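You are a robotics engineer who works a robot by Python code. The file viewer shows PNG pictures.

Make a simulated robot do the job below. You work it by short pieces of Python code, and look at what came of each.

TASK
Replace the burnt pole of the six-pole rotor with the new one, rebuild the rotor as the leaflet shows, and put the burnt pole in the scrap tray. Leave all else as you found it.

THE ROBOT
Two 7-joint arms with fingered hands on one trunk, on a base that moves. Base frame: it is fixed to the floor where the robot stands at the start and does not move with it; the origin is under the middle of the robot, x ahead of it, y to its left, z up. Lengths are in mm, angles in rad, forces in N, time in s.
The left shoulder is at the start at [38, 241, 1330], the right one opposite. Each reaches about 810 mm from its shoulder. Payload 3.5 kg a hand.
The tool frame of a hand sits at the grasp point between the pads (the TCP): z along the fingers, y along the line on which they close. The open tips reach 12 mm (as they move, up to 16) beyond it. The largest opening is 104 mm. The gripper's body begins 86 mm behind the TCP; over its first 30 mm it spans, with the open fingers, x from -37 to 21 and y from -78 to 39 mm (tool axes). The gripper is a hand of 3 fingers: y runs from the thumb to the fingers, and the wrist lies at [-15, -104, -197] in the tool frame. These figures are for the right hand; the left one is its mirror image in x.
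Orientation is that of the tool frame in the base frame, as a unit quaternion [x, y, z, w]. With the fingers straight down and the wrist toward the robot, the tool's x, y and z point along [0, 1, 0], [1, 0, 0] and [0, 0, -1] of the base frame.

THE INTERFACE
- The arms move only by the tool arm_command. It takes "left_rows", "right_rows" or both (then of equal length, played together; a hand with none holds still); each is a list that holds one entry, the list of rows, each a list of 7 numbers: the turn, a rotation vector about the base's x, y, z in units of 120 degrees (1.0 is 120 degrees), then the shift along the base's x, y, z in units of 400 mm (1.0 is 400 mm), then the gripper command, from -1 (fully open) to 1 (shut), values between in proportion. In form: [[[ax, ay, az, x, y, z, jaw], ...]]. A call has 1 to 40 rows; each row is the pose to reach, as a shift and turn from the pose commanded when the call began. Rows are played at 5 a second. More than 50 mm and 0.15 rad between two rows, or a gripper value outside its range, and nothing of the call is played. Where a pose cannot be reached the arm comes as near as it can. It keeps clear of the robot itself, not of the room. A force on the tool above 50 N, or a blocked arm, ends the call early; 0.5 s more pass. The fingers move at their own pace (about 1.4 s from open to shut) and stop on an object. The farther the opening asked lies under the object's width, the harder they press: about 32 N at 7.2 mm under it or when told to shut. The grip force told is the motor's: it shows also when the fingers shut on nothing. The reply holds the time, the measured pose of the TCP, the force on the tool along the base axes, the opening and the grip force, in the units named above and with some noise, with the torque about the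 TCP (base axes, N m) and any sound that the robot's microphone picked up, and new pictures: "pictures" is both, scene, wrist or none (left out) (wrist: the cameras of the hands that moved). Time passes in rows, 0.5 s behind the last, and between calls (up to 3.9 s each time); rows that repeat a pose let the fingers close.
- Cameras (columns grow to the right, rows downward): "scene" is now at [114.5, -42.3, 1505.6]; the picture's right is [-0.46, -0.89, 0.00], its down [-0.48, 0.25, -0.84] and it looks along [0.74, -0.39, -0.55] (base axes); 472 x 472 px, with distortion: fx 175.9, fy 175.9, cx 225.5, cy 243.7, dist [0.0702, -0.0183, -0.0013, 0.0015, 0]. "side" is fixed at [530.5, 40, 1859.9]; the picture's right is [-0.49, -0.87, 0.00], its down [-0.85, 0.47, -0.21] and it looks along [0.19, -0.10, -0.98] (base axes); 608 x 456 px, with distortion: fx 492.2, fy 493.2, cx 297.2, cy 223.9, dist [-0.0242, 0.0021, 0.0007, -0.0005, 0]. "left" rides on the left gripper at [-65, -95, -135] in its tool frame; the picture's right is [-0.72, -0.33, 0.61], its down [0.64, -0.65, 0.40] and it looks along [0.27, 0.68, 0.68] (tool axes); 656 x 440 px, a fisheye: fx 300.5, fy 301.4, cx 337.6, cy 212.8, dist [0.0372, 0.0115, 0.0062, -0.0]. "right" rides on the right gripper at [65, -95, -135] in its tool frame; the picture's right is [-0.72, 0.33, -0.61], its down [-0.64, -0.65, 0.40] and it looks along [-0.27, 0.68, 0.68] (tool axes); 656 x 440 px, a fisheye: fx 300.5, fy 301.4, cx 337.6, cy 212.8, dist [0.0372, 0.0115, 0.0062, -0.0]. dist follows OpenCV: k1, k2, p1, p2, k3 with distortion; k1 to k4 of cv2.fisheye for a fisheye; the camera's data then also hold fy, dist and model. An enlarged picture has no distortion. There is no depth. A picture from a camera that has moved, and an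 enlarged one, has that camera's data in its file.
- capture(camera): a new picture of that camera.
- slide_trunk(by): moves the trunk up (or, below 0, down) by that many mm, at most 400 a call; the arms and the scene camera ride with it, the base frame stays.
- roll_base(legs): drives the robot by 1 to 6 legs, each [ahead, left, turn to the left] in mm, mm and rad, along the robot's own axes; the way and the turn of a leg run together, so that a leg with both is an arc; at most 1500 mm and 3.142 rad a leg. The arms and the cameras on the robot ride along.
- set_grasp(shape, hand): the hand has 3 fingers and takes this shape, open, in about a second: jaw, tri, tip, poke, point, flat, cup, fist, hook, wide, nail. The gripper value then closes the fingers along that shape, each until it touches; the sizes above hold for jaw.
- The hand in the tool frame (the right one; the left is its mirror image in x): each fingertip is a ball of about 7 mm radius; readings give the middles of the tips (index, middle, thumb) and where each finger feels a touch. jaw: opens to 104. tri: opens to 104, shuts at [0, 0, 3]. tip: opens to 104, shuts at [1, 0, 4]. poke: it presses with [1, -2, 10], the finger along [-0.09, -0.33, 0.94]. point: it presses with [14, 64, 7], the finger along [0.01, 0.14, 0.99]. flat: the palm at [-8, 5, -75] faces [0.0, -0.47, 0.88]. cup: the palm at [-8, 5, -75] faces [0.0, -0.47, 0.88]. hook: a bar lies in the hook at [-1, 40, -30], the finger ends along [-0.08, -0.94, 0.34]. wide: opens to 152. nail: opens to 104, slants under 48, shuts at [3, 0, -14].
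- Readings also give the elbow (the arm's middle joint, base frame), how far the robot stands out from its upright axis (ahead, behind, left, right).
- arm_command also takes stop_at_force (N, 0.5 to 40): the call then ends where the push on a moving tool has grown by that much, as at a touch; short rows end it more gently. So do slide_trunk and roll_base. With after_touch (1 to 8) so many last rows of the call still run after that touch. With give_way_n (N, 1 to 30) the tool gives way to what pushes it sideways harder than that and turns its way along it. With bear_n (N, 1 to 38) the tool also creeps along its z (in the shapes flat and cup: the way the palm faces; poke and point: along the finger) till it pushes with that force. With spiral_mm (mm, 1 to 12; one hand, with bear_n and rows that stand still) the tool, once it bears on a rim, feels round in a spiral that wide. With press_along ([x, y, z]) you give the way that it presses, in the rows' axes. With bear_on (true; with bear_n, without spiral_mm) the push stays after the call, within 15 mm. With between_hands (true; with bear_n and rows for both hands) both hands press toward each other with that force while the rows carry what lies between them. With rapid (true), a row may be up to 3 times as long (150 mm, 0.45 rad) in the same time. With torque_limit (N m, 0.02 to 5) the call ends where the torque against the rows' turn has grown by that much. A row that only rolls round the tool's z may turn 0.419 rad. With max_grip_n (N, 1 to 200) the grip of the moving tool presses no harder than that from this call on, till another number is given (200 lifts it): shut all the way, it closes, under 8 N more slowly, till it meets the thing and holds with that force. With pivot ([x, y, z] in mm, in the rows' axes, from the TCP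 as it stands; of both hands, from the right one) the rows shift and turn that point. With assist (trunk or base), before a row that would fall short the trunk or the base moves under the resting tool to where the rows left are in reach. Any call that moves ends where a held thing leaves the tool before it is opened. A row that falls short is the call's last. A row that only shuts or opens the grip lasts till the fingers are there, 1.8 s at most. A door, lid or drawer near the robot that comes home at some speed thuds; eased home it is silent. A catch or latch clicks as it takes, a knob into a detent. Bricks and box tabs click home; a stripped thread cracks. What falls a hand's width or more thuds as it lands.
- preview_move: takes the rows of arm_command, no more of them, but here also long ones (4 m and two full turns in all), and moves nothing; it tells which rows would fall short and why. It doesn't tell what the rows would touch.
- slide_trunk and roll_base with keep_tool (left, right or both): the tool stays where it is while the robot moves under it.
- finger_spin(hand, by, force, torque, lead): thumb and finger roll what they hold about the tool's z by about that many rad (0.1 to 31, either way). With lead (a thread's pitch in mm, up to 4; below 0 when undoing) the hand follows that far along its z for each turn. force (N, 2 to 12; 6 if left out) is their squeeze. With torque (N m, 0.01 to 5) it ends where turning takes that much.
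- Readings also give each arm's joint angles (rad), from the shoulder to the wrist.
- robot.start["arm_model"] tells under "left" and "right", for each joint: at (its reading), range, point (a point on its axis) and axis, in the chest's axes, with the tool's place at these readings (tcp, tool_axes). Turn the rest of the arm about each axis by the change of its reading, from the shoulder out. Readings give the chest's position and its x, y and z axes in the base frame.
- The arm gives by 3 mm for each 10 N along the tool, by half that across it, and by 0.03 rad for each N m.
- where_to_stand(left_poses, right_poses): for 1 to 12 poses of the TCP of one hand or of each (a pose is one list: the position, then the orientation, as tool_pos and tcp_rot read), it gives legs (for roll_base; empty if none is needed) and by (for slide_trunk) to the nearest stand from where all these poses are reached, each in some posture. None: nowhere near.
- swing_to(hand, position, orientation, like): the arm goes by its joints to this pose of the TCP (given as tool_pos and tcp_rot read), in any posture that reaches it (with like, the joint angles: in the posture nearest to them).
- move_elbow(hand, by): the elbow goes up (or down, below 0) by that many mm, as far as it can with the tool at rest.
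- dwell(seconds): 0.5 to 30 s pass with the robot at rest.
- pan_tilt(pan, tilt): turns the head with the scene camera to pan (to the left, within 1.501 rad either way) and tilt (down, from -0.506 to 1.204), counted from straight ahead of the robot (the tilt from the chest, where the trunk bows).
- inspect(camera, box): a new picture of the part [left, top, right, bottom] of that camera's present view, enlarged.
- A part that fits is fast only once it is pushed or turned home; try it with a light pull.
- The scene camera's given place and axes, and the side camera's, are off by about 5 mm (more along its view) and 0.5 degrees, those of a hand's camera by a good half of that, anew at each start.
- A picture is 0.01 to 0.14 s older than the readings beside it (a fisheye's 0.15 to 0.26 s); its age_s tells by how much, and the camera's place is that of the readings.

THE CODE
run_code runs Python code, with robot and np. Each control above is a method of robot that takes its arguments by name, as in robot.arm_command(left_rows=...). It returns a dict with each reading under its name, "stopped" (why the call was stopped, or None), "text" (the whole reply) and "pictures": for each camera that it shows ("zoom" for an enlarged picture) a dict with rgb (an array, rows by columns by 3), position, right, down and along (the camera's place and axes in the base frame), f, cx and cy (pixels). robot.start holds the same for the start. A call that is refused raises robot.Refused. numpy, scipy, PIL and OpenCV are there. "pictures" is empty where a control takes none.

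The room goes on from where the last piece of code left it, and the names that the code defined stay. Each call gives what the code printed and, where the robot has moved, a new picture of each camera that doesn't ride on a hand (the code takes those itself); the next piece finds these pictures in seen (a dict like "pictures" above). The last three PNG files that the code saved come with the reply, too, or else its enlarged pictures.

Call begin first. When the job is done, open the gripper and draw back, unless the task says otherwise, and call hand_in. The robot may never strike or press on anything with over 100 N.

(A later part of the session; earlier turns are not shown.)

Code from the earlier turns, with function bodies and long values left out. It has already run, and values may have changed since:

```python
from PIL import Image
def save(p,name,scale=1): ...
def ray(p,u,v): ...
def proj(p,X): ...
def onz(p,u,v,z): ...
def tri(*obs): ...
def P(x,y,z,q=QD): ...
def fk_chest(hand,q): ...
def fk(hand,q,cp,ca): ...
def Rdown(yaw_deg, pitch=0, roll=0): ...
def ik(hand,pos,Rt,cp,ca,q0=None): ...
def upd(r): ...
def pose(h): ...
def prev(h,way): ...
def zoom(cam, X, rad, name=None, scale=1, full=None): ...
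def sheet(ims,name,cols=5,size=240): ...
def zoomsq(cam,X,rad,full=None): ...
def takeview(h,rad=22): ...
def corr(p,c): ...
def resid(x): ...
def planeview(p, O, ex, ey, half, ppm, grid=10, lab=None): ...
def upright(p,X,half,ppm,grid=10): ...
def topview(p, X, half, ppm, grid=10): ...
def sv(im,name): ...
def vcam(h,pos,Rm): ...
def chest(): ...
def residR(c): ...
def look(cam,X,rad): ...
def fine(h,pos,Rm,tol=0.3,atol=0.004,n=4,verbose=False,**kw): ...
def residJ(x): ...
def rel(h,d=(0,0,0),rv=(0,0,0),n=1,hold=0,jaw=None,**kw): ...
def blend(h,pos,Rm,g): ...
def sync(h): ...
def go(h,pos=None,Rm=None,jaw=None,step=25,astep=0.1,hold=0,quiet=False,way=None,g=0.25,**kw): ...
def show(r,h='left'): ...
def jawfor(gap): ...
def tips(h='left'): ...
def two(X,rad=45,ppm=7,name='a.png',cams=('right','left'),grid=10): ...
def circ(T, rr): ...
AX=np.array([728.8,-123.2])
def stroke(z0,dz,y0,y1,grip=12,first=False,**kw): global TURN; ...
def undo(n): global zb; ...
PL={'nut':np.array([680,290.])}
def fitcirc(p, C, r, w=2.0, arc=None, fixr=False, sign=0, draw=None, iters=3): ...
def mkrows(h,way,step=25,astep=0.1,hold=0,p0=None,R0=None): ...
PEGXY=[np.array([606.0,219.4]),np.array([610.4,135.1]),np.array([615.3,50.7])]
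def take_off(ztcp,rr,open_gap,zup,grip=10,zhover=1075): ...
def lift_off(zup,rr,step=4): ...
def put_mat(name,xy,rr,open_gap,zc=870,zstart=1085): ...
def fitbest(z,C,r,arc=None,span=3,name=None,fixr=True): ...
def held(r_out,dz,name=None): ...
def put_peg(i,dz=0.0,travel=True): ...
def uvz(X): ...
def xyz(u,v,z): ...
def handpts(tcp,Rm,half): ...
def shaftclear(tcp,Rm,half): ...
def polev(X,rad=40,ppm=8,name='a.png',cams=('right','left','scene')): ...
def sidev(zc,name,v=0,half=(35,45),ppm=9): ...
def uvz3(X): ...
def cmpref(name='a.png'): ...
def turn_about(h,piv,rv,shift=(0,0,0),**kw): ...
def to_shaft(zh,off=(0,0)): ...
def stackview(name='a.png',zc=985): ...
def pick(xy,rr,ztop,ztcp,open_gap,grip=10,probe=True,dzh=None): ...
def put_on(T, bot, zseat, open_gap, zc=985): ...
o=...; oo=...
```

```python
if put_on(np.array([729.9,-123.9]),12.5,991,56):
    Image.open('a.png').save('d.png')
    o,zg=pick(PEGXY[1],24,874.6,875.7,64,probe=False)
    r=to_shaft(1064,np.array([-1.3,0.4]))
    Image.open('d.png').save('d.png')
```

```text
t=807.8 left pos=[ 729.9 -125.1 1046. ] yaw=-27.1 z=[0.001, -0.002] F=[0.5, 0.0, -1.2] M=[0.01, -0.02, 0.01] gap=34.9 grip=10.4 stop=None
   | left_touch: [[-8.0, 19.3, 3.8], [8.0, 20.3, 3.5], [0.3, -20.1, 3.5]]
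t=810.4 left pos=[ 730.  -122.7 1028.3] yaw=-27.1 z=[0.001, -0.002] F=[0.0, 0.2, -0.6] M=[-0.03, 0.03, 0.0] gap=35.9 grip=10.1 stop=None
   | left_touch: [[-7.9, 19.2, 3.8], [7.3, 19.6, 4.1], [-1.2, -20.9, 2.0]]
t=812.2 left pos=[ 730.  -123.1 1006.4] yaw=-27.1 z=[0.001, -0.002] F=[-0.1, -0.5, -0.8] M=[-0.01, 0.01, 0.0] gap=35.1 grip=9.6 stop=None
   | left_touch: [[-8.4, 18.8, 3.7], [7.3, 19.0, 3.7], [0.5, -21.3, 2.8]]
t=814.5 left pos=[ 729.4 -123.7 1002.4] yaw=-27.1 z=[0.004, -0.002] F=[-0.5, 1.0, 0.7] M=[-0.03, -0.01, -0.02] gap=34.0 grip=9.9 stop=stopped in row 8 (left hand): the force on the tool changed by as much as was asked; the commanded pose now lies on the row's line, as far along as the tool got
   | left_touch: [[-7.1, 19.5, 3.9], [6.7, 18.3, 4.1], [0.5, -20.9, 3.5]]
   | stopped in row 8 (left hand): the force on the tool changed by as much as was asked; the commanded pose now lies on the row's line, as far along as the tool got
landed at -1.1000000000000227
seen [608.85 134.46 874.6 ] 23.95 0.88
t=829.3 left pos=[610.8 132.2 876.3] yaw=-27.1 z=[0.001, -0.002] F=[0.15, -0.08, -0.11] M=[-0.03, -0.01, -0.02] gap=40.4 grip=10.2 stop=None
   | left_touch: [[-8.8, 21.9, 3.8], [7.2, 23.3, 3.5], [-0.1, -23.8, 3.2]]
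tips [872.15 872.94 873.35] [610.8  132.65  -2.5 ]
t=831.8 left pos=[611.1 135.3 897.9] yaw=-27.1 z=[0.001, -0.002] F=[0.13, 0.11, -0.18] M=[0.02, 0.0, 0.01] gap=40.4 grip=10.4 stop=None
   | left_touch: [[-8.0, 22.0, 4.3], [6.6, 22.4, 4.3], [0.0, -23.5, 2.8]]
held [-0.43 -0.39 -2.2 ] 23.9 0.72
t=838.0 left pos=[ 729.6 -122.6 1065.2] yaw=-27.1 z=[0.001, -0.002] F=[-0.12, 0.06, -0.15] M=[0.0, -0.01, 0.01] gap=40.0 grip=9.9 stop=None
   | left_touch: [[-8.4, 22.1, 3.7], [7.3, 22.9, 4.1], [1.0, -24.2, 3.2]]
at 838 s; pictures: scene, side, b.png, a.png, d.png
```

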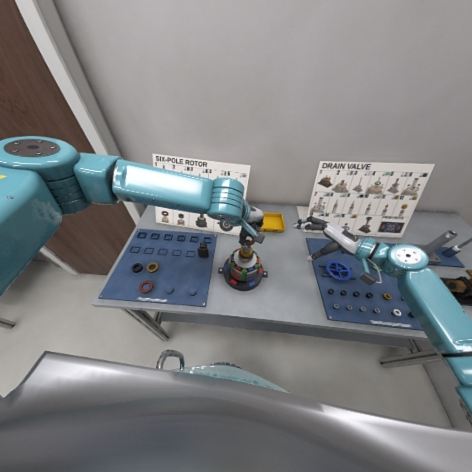

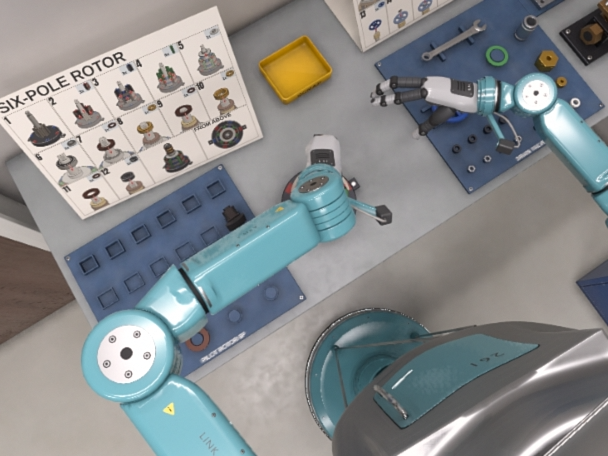

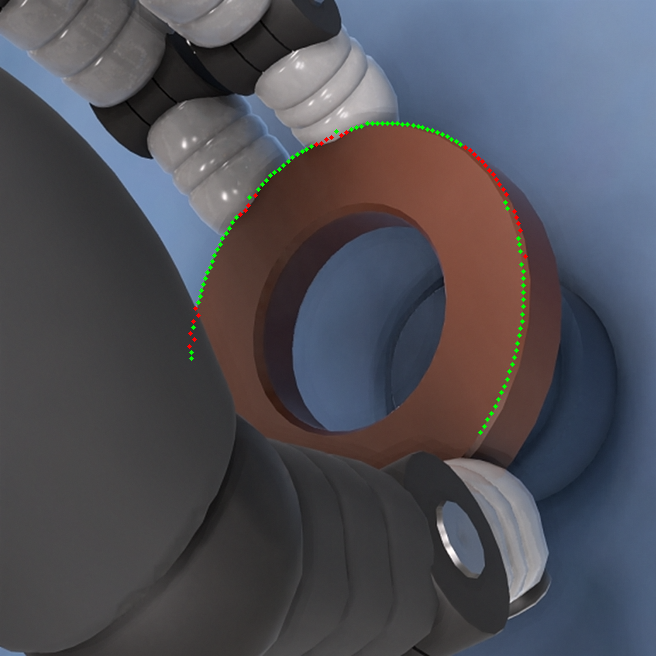

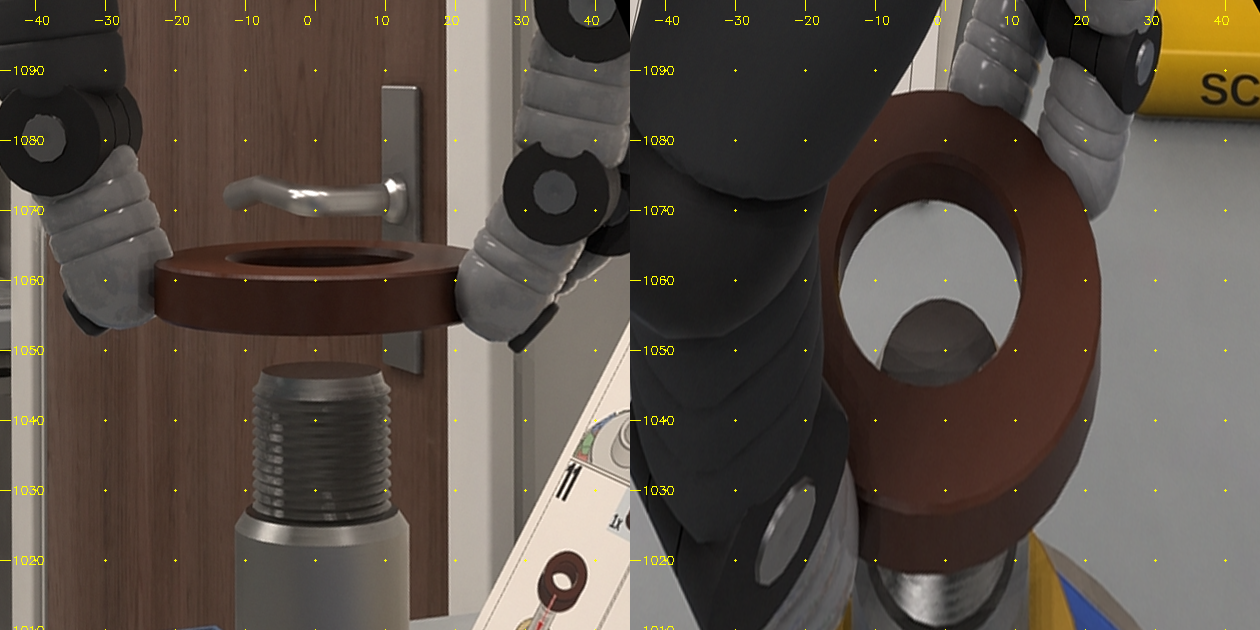

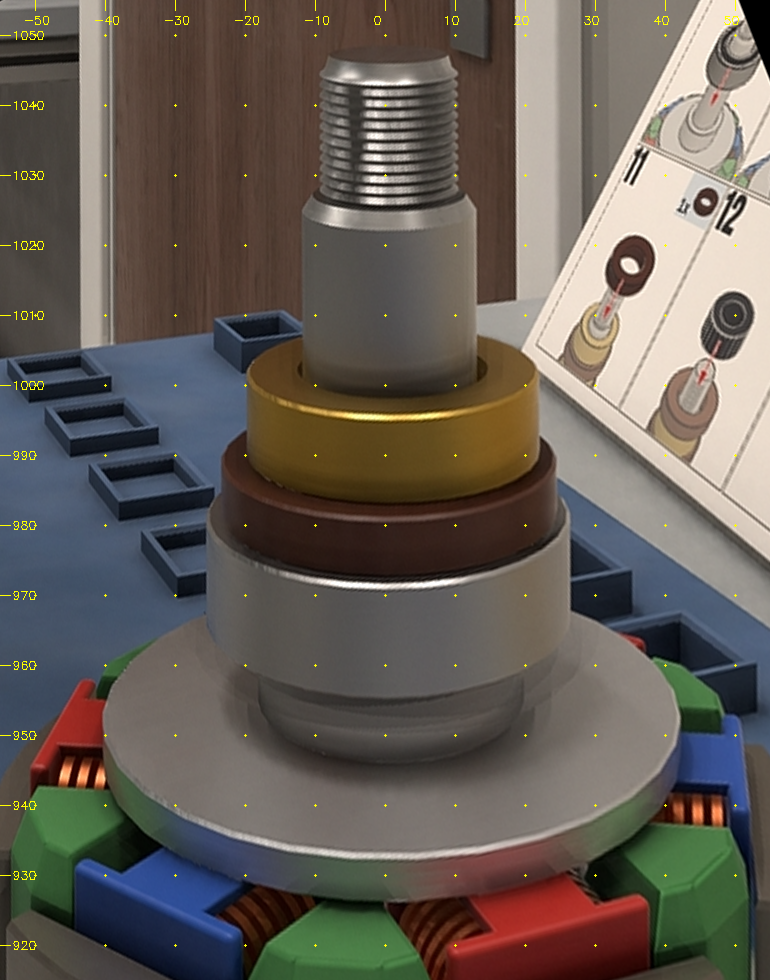

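```python
if put_on(np.array([729.6,-123.4]),9.8,1003,64):
    Image.open('a.png').save('d.png')
    o,zg=pick(PL['brass1'],21,870,870.5,56)
    r=to_shaft(1067,np.array([-1.0,0.5]))
    Image.open('d.png').save('d.png')
```

```text
t=840.9 left pos=[ 728.6 -122.7 1040.4] yaw=-26.9 z=[0.002, -0.003] F=[-0.2, -0.4, -0.4] M=[-0.02, -0.03, 0.03] gap=39.7 grip=9.8 stop=None
   | left_touch: [[-6.4, 21.6, 4.9], [8.3, 23.7, 4.0], [0.8, -23.8, 3.2]]
t=843.5 left pos=[ 729.9 -124.6 1026.3] yaw=-26.9 z=[0.002, -0.003] F=[-2.8, -0.5, 1.0] M=[0.0, 0.03, 0.01] gap=39.7 grip=10.2 stop=None
   | left_touch: [[-6.7, 21.8, 4.3], [7.8, 21.8, 3.4], [1.0, -23.9, 3.0]]
t=844.7 left pos=[ 729.  -123.9 1017.7] yaw=-26.9 z=[0.002, -0.003] F=[0.6, -2.7, 0.6] M=[0.01, 0.04, 0.01] gap=39.8 grip=9.6 stop=None
   | left_touch: [[-7.9, 22.2, 3.3], [8.0, 22.3, 4.8], [-0.3, -24.0, 3.7]]
t=846.8 left pos=[ 729.1 -123.7 1012.1] yaw=-26.9 z=[0.002, -0.003] F=[-0.9, 0.4, 0.4] M=[0.01, 0.0, 0.05] gap=39.8 grip=10.1 stop=stopped in row 8 (left hand): the force on the tool changed by as much as was asked; the commanded pose now lies on the row's line, as far along as the tool got
   | left_touch: [[-7.9, 22.2, 4.3], [7.9, 22.1, 4.1], [-0.1, -23.8, 2.6]]
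   | stopped in row 8 (left hand): the force on the tool changed by as much as was asked; the commanded pose now lies on the row's line, as far along as the tool got
landed at -0.6999999999999318
seen [689.09 233.16 870.  ] 20.85 0.78
t=861.2 left pos=[690.3 232.8 870.5] yaw=-27.1 z=[-0.005, 0.001] F=[0.7, 0.9, 1.9] M=[-0.04, -0.08, 0.04] gap=56.0 grip=0.0 stop=stopped in row 10 (left hand): the force on the tool changed by as much as was asked; the commanded pose now lies on the row's line, as far along as the tool got
   | left_touch: [-, [12.3, 33.9, 12.0], -]
   | stopped in row 10 (left hand): the force on the tool changed by as much as was asked; the commanded pose now lies on the row's line, as far along as the tool got
t=863.6 left pos=[691.7 233.8 870.1] yaw=-27.1 z=[-0.005, 0.001] F=[-0.05, 0.05, 0.22] M=[-0.03, -0.03, -0.02] gap=35.1 grip=9.3 stop=None
   | left_touch: [[-6.8, 18.9, 4.4], [6.6, 18.6, 3.7], [0.0, -21.3, 3.3]]
tips [864.98 865.96 866.94] [691.76 233.51  -2.5 ]
t=866.1 left pos=[690.7 232.7 892.8] yaw=-27.1 z=[-0.005, 0.001] F=[0.01, -0.15, -0.54] M=[0.03, -0.03, 0.04] gap=34.6 grip=10.1 stop=None
   | left_touch: [[-7.0, 19.9, 3.9], [7.0, 18.2, 3.5], [0.2, -20.8, 2.7]]
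held [-0.78 -0.64 -0.6 ] 20.89 0.73
t=872.8 left pos=[ 728.8 -123.4 1066.3] yaw=-27.1 z=[0.004, 0.005] F=[0.28, 0.42, -0.54] M=[-0.01, 0.04, -0.01] gap=34.5 grip=10.1 stop=None
   | left_touch: [[-6.7, 19.6, 4.2], [6.8, 18.4, 4.4], [0.2, -20.8, 2.8]]
at 873 s; pictures: scene, side, b.png, a.png, d.png
```

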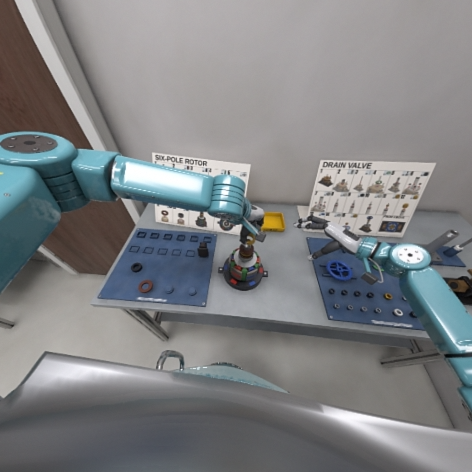

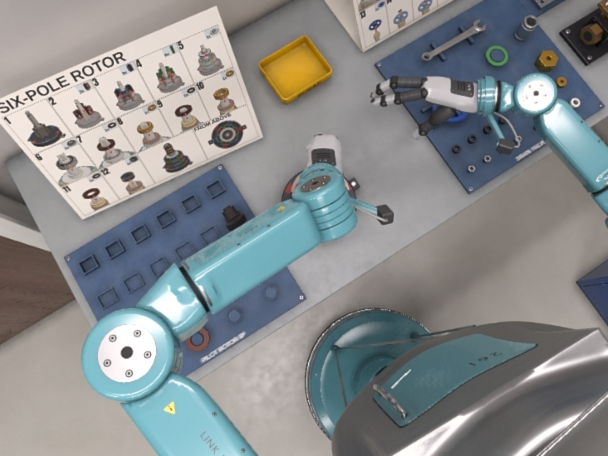

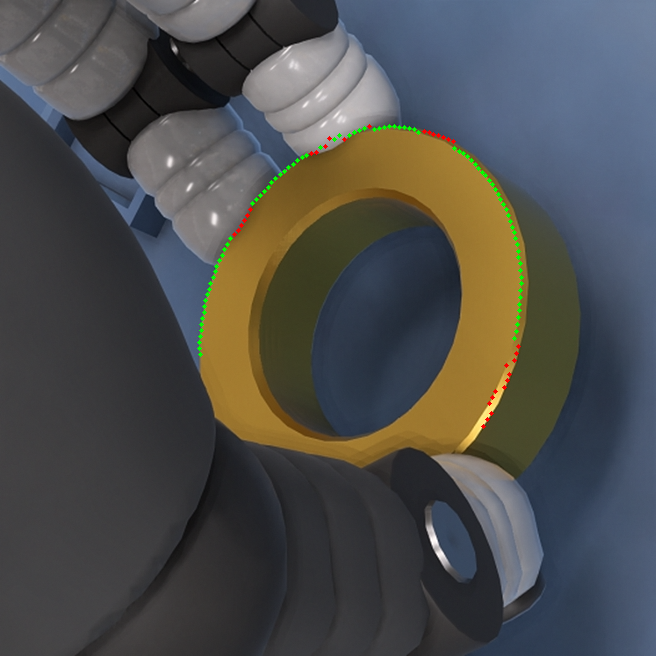

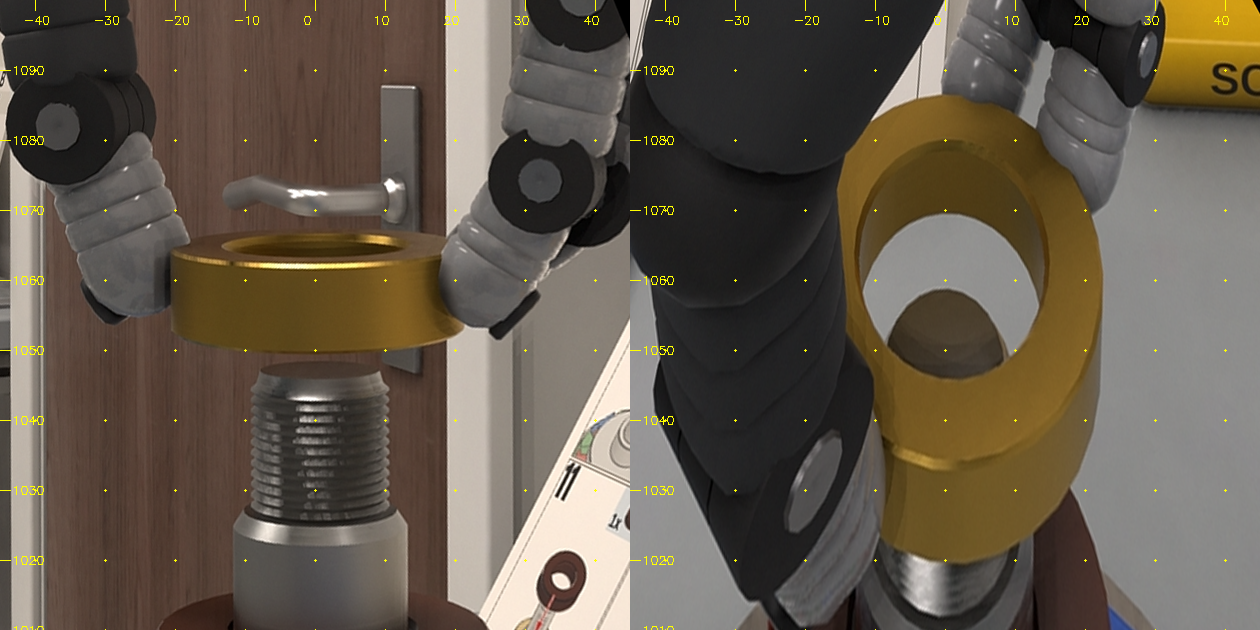

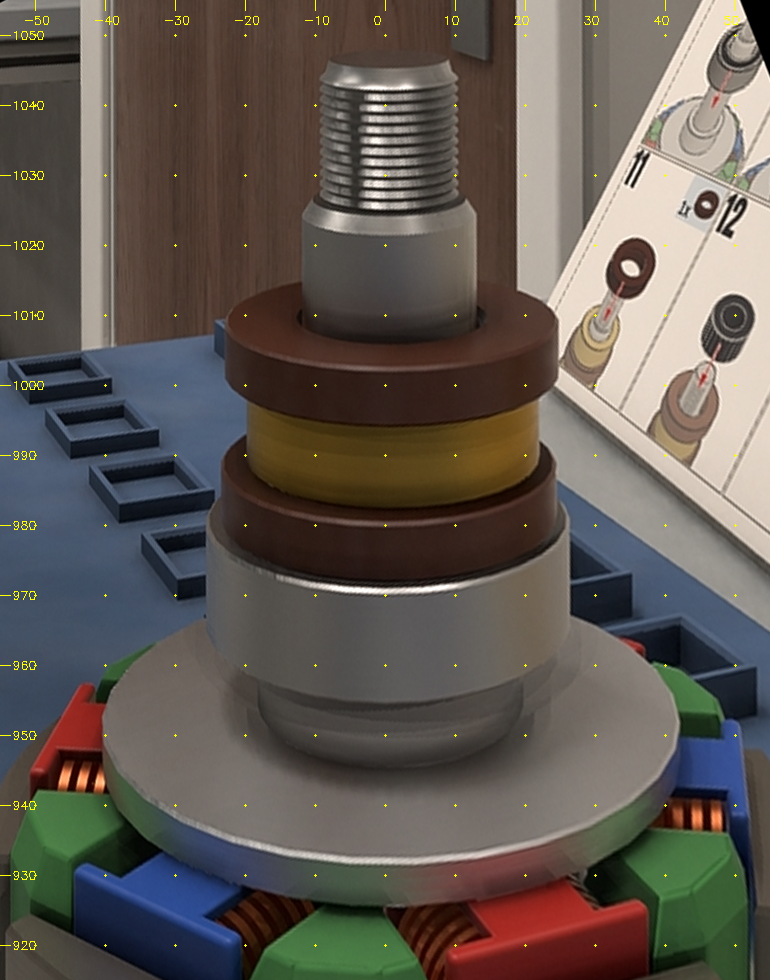

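```python
if put_on(np.array([729.5,-123.1]),12.8,1011,56):
    Image.open('a.png').save('d.png')
    o,zg=pick(PEGXY[0],24,874.6,875.5,64,probe=False)
    r=to_shaft(1064,np.array([-1.0,0.4]))
    Image.open('d.png').save('d.png')
```

```text
t=876.1 left pos=[ 728.7 -122.4 1044.4] yaw=-26.9 z=[0.004, 0.005] F=[-0.2, 0.2, -0.2] M=[0.0, 0.0, -0.05] gap=34.5 grip=9.7 stop=None
   | left_touch: [[-7.1, 19.6, 3.7], [6.4, 19.2, 4.2], [0.2, -21.5, 3.4]]
t=878.7 left pos=[ 727.7 -124.  1028.3] yaw=-27.1 z=[0.004, 0.005] F=[-0.5, 0.0, -0.7] M=[0.02, -0.05, 0.0] gap=34.5 grip=10.3 stop=None
   | left_touch: [[-7.1, 20.4, 4.6], [6.4, 19.1, 4.0], [-0.3, -20.8, 2.5]]
t=879.3 left pos=[ 729.6 -121.8 1026.4] yaw=-27.1 z=[0.004, 0.005] F=[-0.4, 0.0, -1.4] M=[0.05, -0.01, -0.05] gap=34.5 grip=10.3 stop=None
   | left_touch: [[-7.6, 19.5, 4.6], [7.7, 19.8, 3.9], [-0.4, -21.7, 3.3]]
t=881.4 left pos=[ 729.9 -122.4 1021.9] yaw=-27.1 z=[0.004, 0.005] F=[0.5, 0.3, 1.3] M=[0.05, 0.0, 0.02] gap=34.3 grip=9.7 stop=stopped in row 8 (left hand): the force on the tool changed by as much as was asked; the commanded pose now lies on the row's line, as far along as the tool got
   | left_touch: [[-8.2, 18.7, 4.0], [8.1, 17.6, 3.8], [-0.6, -20.4, 2.7]]
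   | stopped in row 8 (left hand): the force on the tool changed by as much as was asked; the commanded pose now lies on the row's line, as far along as the tool got
landed at -1.8999999999999773
seen [607.34 218.76 874.6 ] 23.78 0.61
t=896.5 left pos=[608.4 217.2 874.4] yaw=-27.1 z=[0.0, 0.0] F=[-0.4, -0.05, 0.22] M=[0.02, 0.01, 0.0] gap=38.1 grip=10.0 stop=None
   | left_touch: [[-8.2, 19.8, 3.7], [7.9, 20.7, 4.4], [0.1, -26.4, 2.3]]
tips [870.  871.1 871.9] [606.78 218.64  -2.35]
t=899.0 left pos=[609.1 217.8 897.4] yaw=-27.1 z=[0.0, 0.0] F=[-0.31, -0.31, 0.06] M=[0.01, -0.03, -0.04] gap=39.6 grip=10.3 stop=None
   | left_touch: [[-6.7, 19.6, 3.8], [7.2, 21.1, 3.7], [0.0, -25.7, 2.8]]
held [-1.86  2.06 -0.3 ] 23.78 0.85
t=905.7 left pos=[ 729.5 -124.5 1064. ] yaw=-26.8 z=[0.006, -0.006] F=[0.21, -0.02, -0.4] M=[0.0, 0.01, -0.02] gap=39.3 grip=9.7 stop=None
   | left_touch: [[-7.1, 20.3, 3.4], [7.9, 20.4, 5.0], [0.1, -26.6, 2.6]]
at 906 s; pictures: scene, side, b.png, a.png, d.png
```

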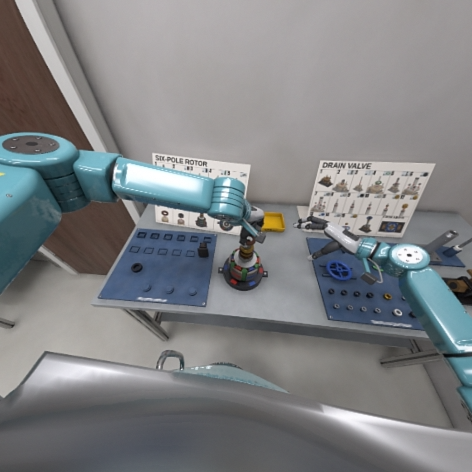

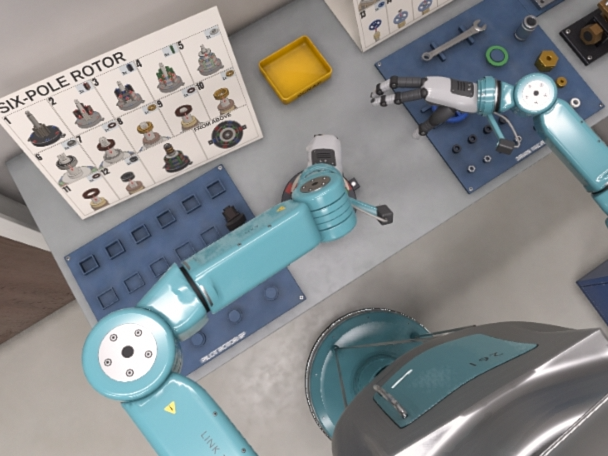

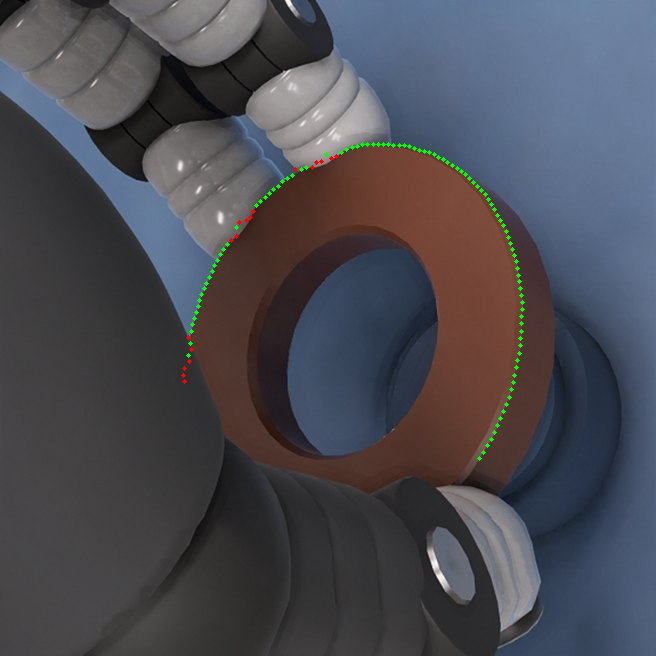

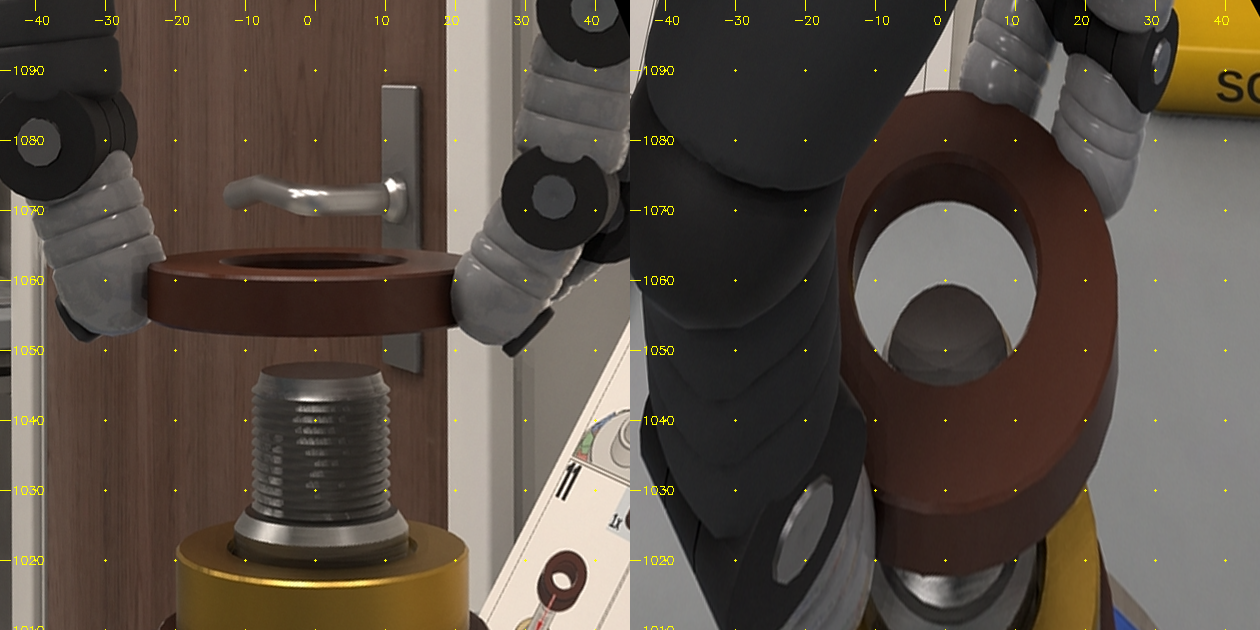

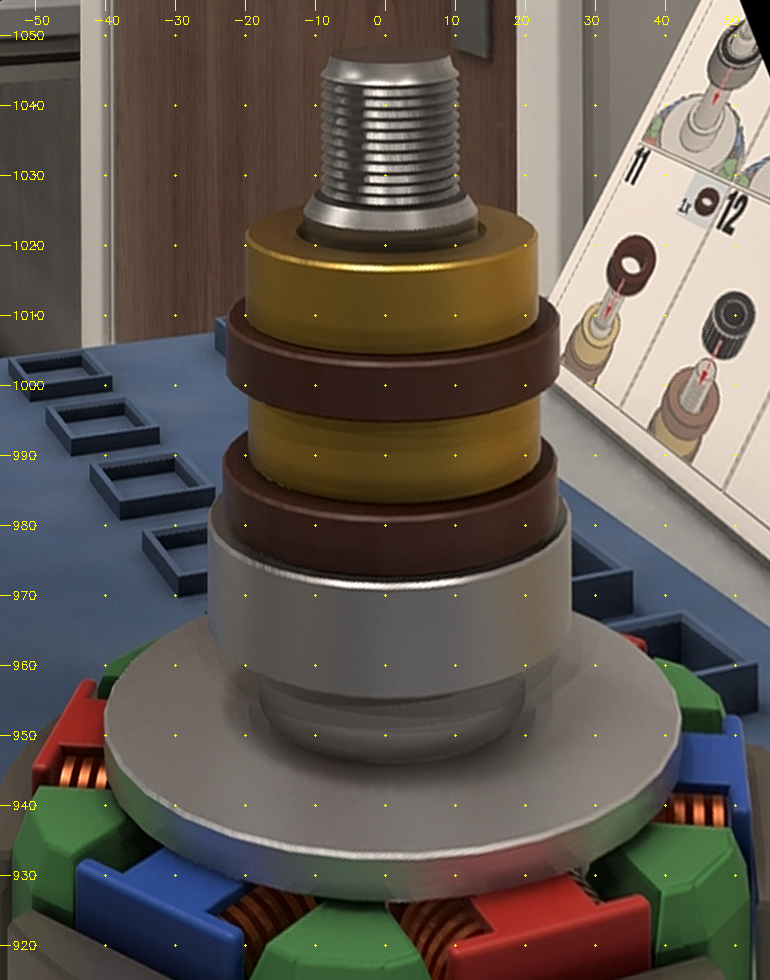

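```python
if put_on(np.array([730.3,-124.2]),8.8,1023,64):
    Image.open('a.png').save('d.png')
    o,zg=pick(PL['nut'],19.0,872,870.5,52,grip=12)
    r=to_shaft(1066,np.array([-0.8,0.4]))
    Image.open('d.png').save('d.png')
```

```text
t=908.9 left pos=[ 729.8 -124.5 1040.1] yaw=-26.8 z=[0.006, -0.006] F=[-0.3, 0.3, -0.4] M=[-0.01, 0.02, -0.03] gap=39.3 grip=9.9 stop=None
   | left_touch: [[-6.8, 20.0, 4.5], [8.1, 20.6, 3.7], [0.0, -25.7, 3.3]]
t=910.1 left pos=[ 729.1 -125.4 1035.5] yaw=-26.8 z=[0.006, -0.006] F=[0.6, 0.6, -0.6] M=[-0.01, 0.0, 0.01] gap=39.3 grip=10.3 stop=None
   | left_touch: [[-7.7, 20.4, 5.1], [8.0, 21.6, 3.7], [0.0, -25.3, 3.4]]
t=912.4 left pos=[ 729.7 -124.7 1030.1] yaw=-26.8 z=[0.006, -0.006] F=[1.8, -0.9, 1.0] M=[0.0, -0.02, -0.01] gap=39.3 grip=9.9 stop=stopped in row 8 (left hand): the force on the tool changed by as much as was asked; the commanded pose now lies on the row's line, as far along as the tool got
   | left_touch: [[-6.4, 19.9, 4.2], [7.9, 21.2, 3.7], [0.2, -26.7, 2.8]]
   | stopped in row 8 (left hand): the force on the tool changed by as much as was asked; the commanded pose now lies on the row's line, as far along as the tool got
landed at -1.7000000000000455
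seen [678.3  290.17 872.  ] 18.95 0.78
t=926.6 left pos=[681.2 290.4 869.1] yaw=-26.9 z=[-0.004, 0.002] F=[-0.4, 0.0, 0.9] M=[-0.02, -0.02, 0.0] gap=52.0 grip=0.0 stop=stopped in row 11 (left hand): the force on the tool changed by as much as was asked; the commanded pose now lies on the row's line, as far along as the tool got
   | left_touch: [-, [12.5, 31.8, 11.6], -]
   | stopped in row 11 (left hand): the force on the tool changed by as much as was asked; the commanded pose now lies on the row's line, as far along as the tool got
t=929.3 left pos=[678.4 290.2 870.5] yaw=-26.9 z=[-0.005, 0.004] F=[0.17, 0.04, 0.17] M=[0.02, 0.0, 0.01] gap=30.8 grip=12.2 stop=None
   | left_touch: [[-7.1, 16.6, 4.6], [6.8, 16.9, 3.1], [0.0, -18.8, 2.6]]
tips [866.26 865.38 868.25] [678.45 289.69  -2.8 ]
t=931.8 left pos=[680.3 290.4 892.5] yaw=-26.9 z=[-0.005, 0.004] F=[-0.18, -0.06, -0.92] M=[0.01, 0.01, 0.01] gap=30.7 grip=11.9 stop=None
   | left_touch: [[-7.3, 17.5, 3.9], [7.8, 17.0, 3.4], [-0.7, -18.9, 2.9]]
held [-1.24  0.46  1.  ] 18.89 0.82
t=939.1 left pos=[ 728.2 -125.  1066.5] yaw=-27.3 z=[0.001, -0.002] F=[-0.41, -0.2, -0.88] M=[0.01, -0.01, -0.01] gap=29.8 grip=11.9 stop=None
   | left_touch: [[-7.1, 16.2, 4.1], [6.9, 16.6, 4.8], [1.2, -18.7, 2.6]]
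at 939 s; pictures: scene, side, b.png, a.png, d.png
```

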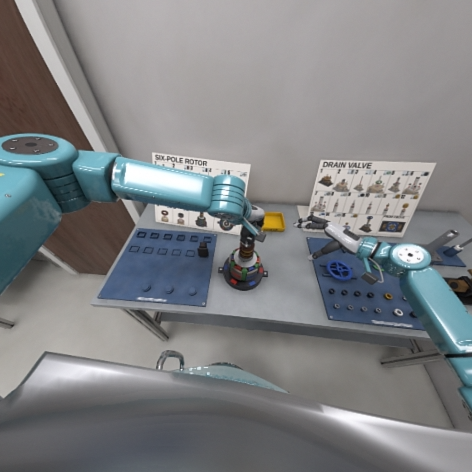

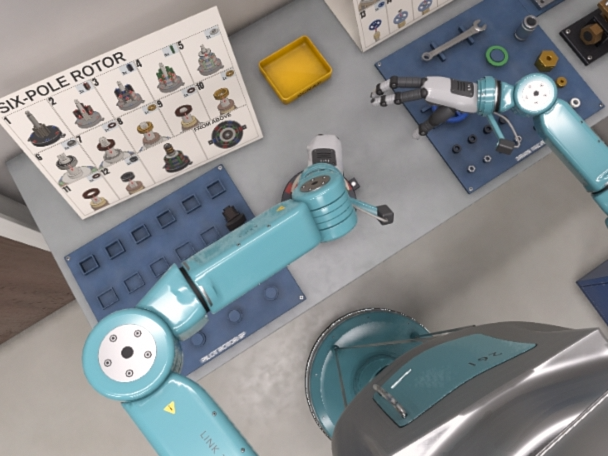

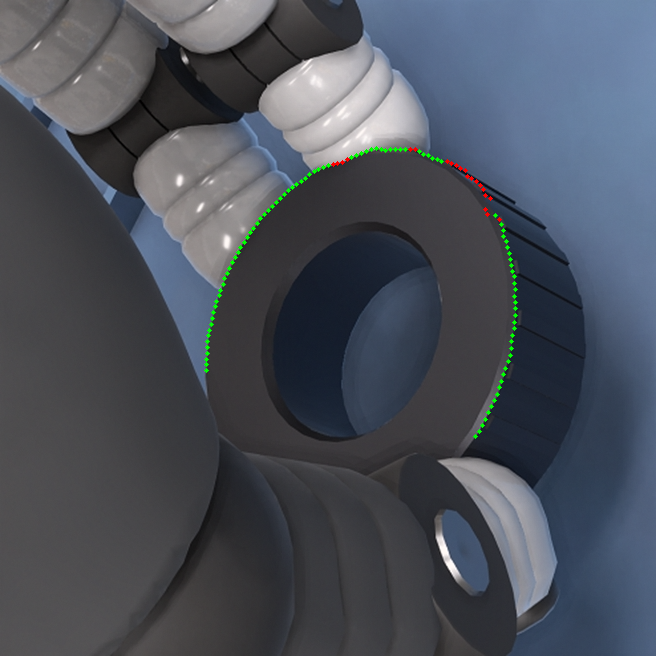

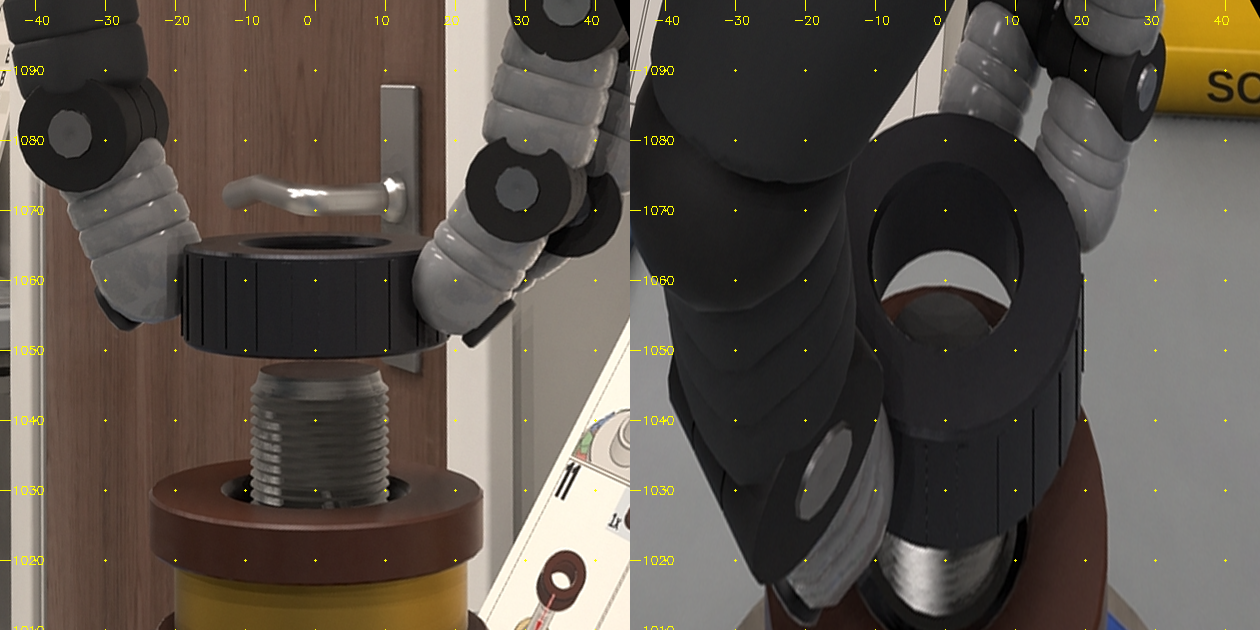

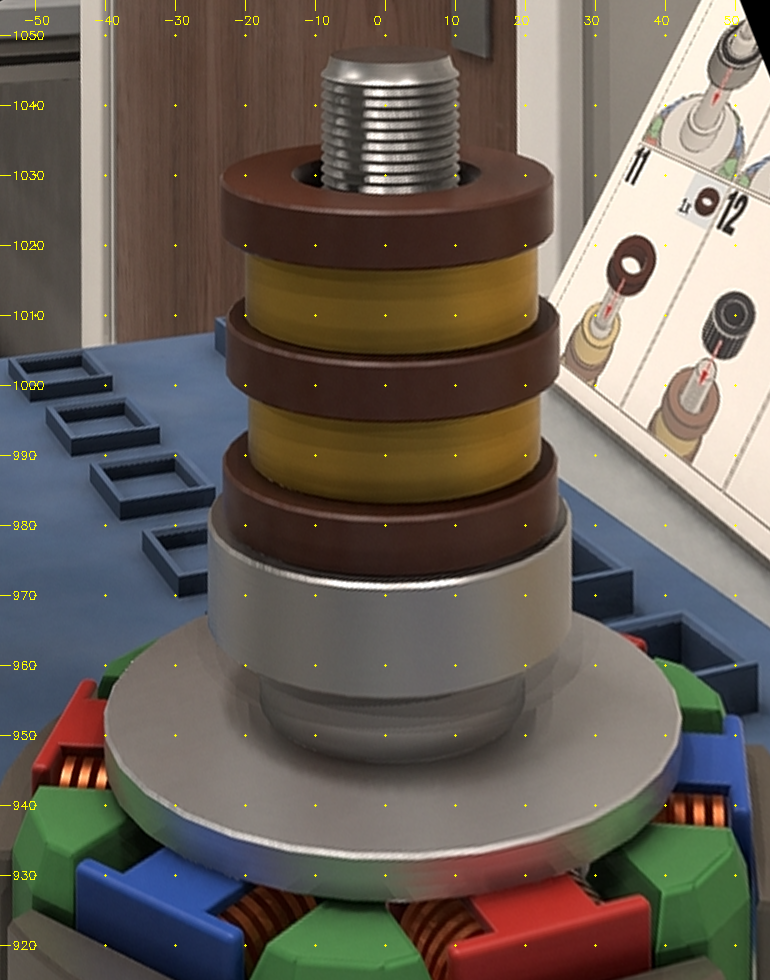

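```python
TNUT=np.array([729.3,-124.0])
r=go('left',[*TNUT,1046],step=1,stop_at_force=3.5,g=0)
print(circ(tips(),19.2))
two([*AX,1045])
```

```text
t=943.3 left pos=[ 730.4 -123.2 1050.8] yaw=-27.3 z=[0.001, -0.002] F=[0.4, -0.3, 0.3] M=[0.0, -0.04, 0.0] gap=30.4 grip=11.9 stop=stopped in row 19 (left hand): the force on the tool changed by as much as was asked; the commanded pose now lies on the row's line, as far along as the tool got
   | left_touch: [[-6.2, 16.3, 4.3], [6.9, 16.6, 4.2], [1.0, -19.2, 2.8]]
   | stopped in row 19 (left hand): the force on the tool changed by as much as was asked; the commanded pose now lies on the row's line, as far along as the tool got
[ 730.88 -122.16   -2.96]
at 943 s; pictures: scene, side, a.png
```

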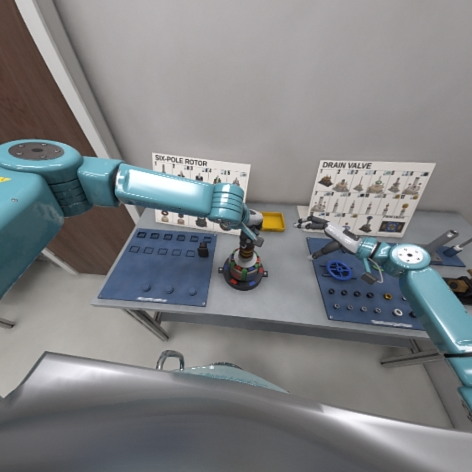

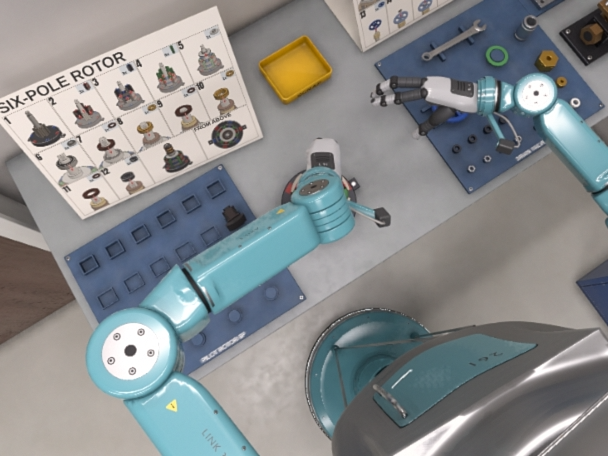

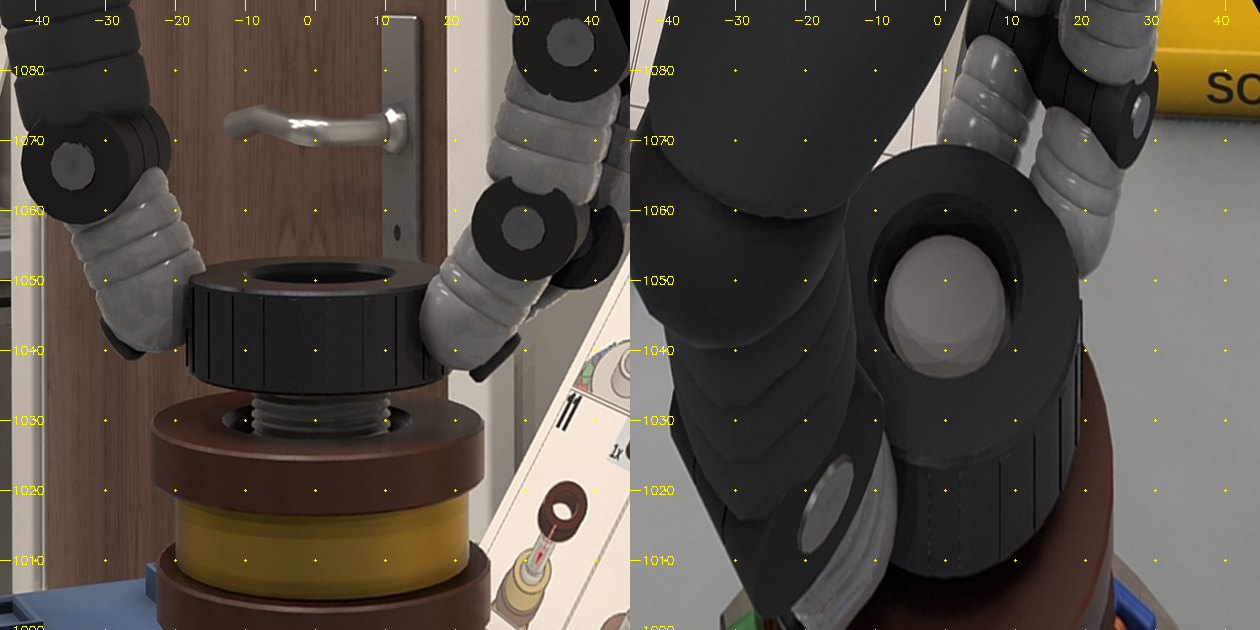

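```python
AX=np.array([729.2,-123.2]); TURN=0
r=go('left',[*AX,1049.3],hold=2,g=0)
r=go('left',[*AX,1048.8],Rdown(-88),astep=0.08,hold=2,g=0,torque_limit=0.3); TURN+=61
zb=1037.0
def doup(n,grip=14,tl=0.3):
    global zb,TURN
    for i in range(n):
        z=zb+12.3
        go('left',jaw=jawfor(52),g=0,quiet=True)
        go('left',[*AX,z],Rdown(20),astep=0.14,quiet=True,hold=1)
        go('left',jaw=1,hold=2,g=0,max_grip_n=grip,quiet=True)
        r=go('left',[*AX,z-1.4],Rdown(-85),astep=0.09,hold=2,g=0,torque_limit=tl)
        Rm=pose('left')[1]; yaw=np.degrees(np.arctan2(Rm[1,1],Rm[0,1])); TURN+=20-yaw; zb-=(20-yaw)/360*1.5
        if r['stopped']: return True
    return False
if not r['stopped']: st=doup(3)
go('left',jaw=jawfor(52),g=0,quiet=True); go('left',[*AX,zb+12.3],Rdown(-27),astep=0.14,hold=1,quiet=True)
print(TURN,zb); two([*AX,1045])
```

```text
t=944.0 left pos=[ 730.1 -123.3 1050.7] yaw=-27.2 z=[0.005, -0.001] F=[3.36, -0.08, 1.68] M=[0.04, -0.04, -0.02] gap=30.4 grip=11.8 stop=None
   | left_touch: [[-6.2, 16.4, 3.7], [6.3, 18.0, 3.6], [1.1, -18.8, 2.5]]
t=947.5 left pos=[ 728.9 -123.9 1050.7] yaw=-87.9 z=[0.002, 0.002] F=[4.36, 0.52, 2.22] M=[0.01, -0.01, 0.07] gap=30.0 grip=12.3 stop=None
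   | left_touch: [[-5.8, 16.2, 3.7], [5.6, 16.5, 4.1], [0.4, -20.3, 2.6]]
t=959.5 left pos=[ 727.4 -121.9 1048.3] yaw=-85.1 z=[0.004, 0.0] F=[2.72, 2.39, 2.15] M=[0.0, -0.01, 0.06] gap=31.0 grip=14.0 stop=None
   | left_touch: [[-7.6, 17.1, 4.0], [6.6, 17.9, 2.8], [0.3, -17.9, 2.8]]
t=970.8 left pos=[ 728.9 -123.7 1047.6] yaw=-85.0 z=[0.002, -0.002] F=[2.7, 3.12, 0.99] M=[0.05, -0.02, 0.03] gap=31.1 grip=14.1 stop=None
   | left_touch: [[-5.7, 17.0, 4.9], [8.1, 16.6, 3.6], [-1.3, -18.9, 2.4]]
t=982.9 left pos=[ 728.9 -123.5 1048. ] yaw=-85.1 z=[0.002, -0.004] F=[1.26, 1.64, 2.48] M=[-0.04, 0.0, 0.01] gap=28.1 grip=14.4 stop=None
   | left_touch: [[-7.2, 15.7, 5.4], [7.1, 16.5, 4.5], [-0.4, -18.9, 3.0]]
376.09787812058624 1035.6870921744978
at 987 s; pictures: scene, side, a.png
```

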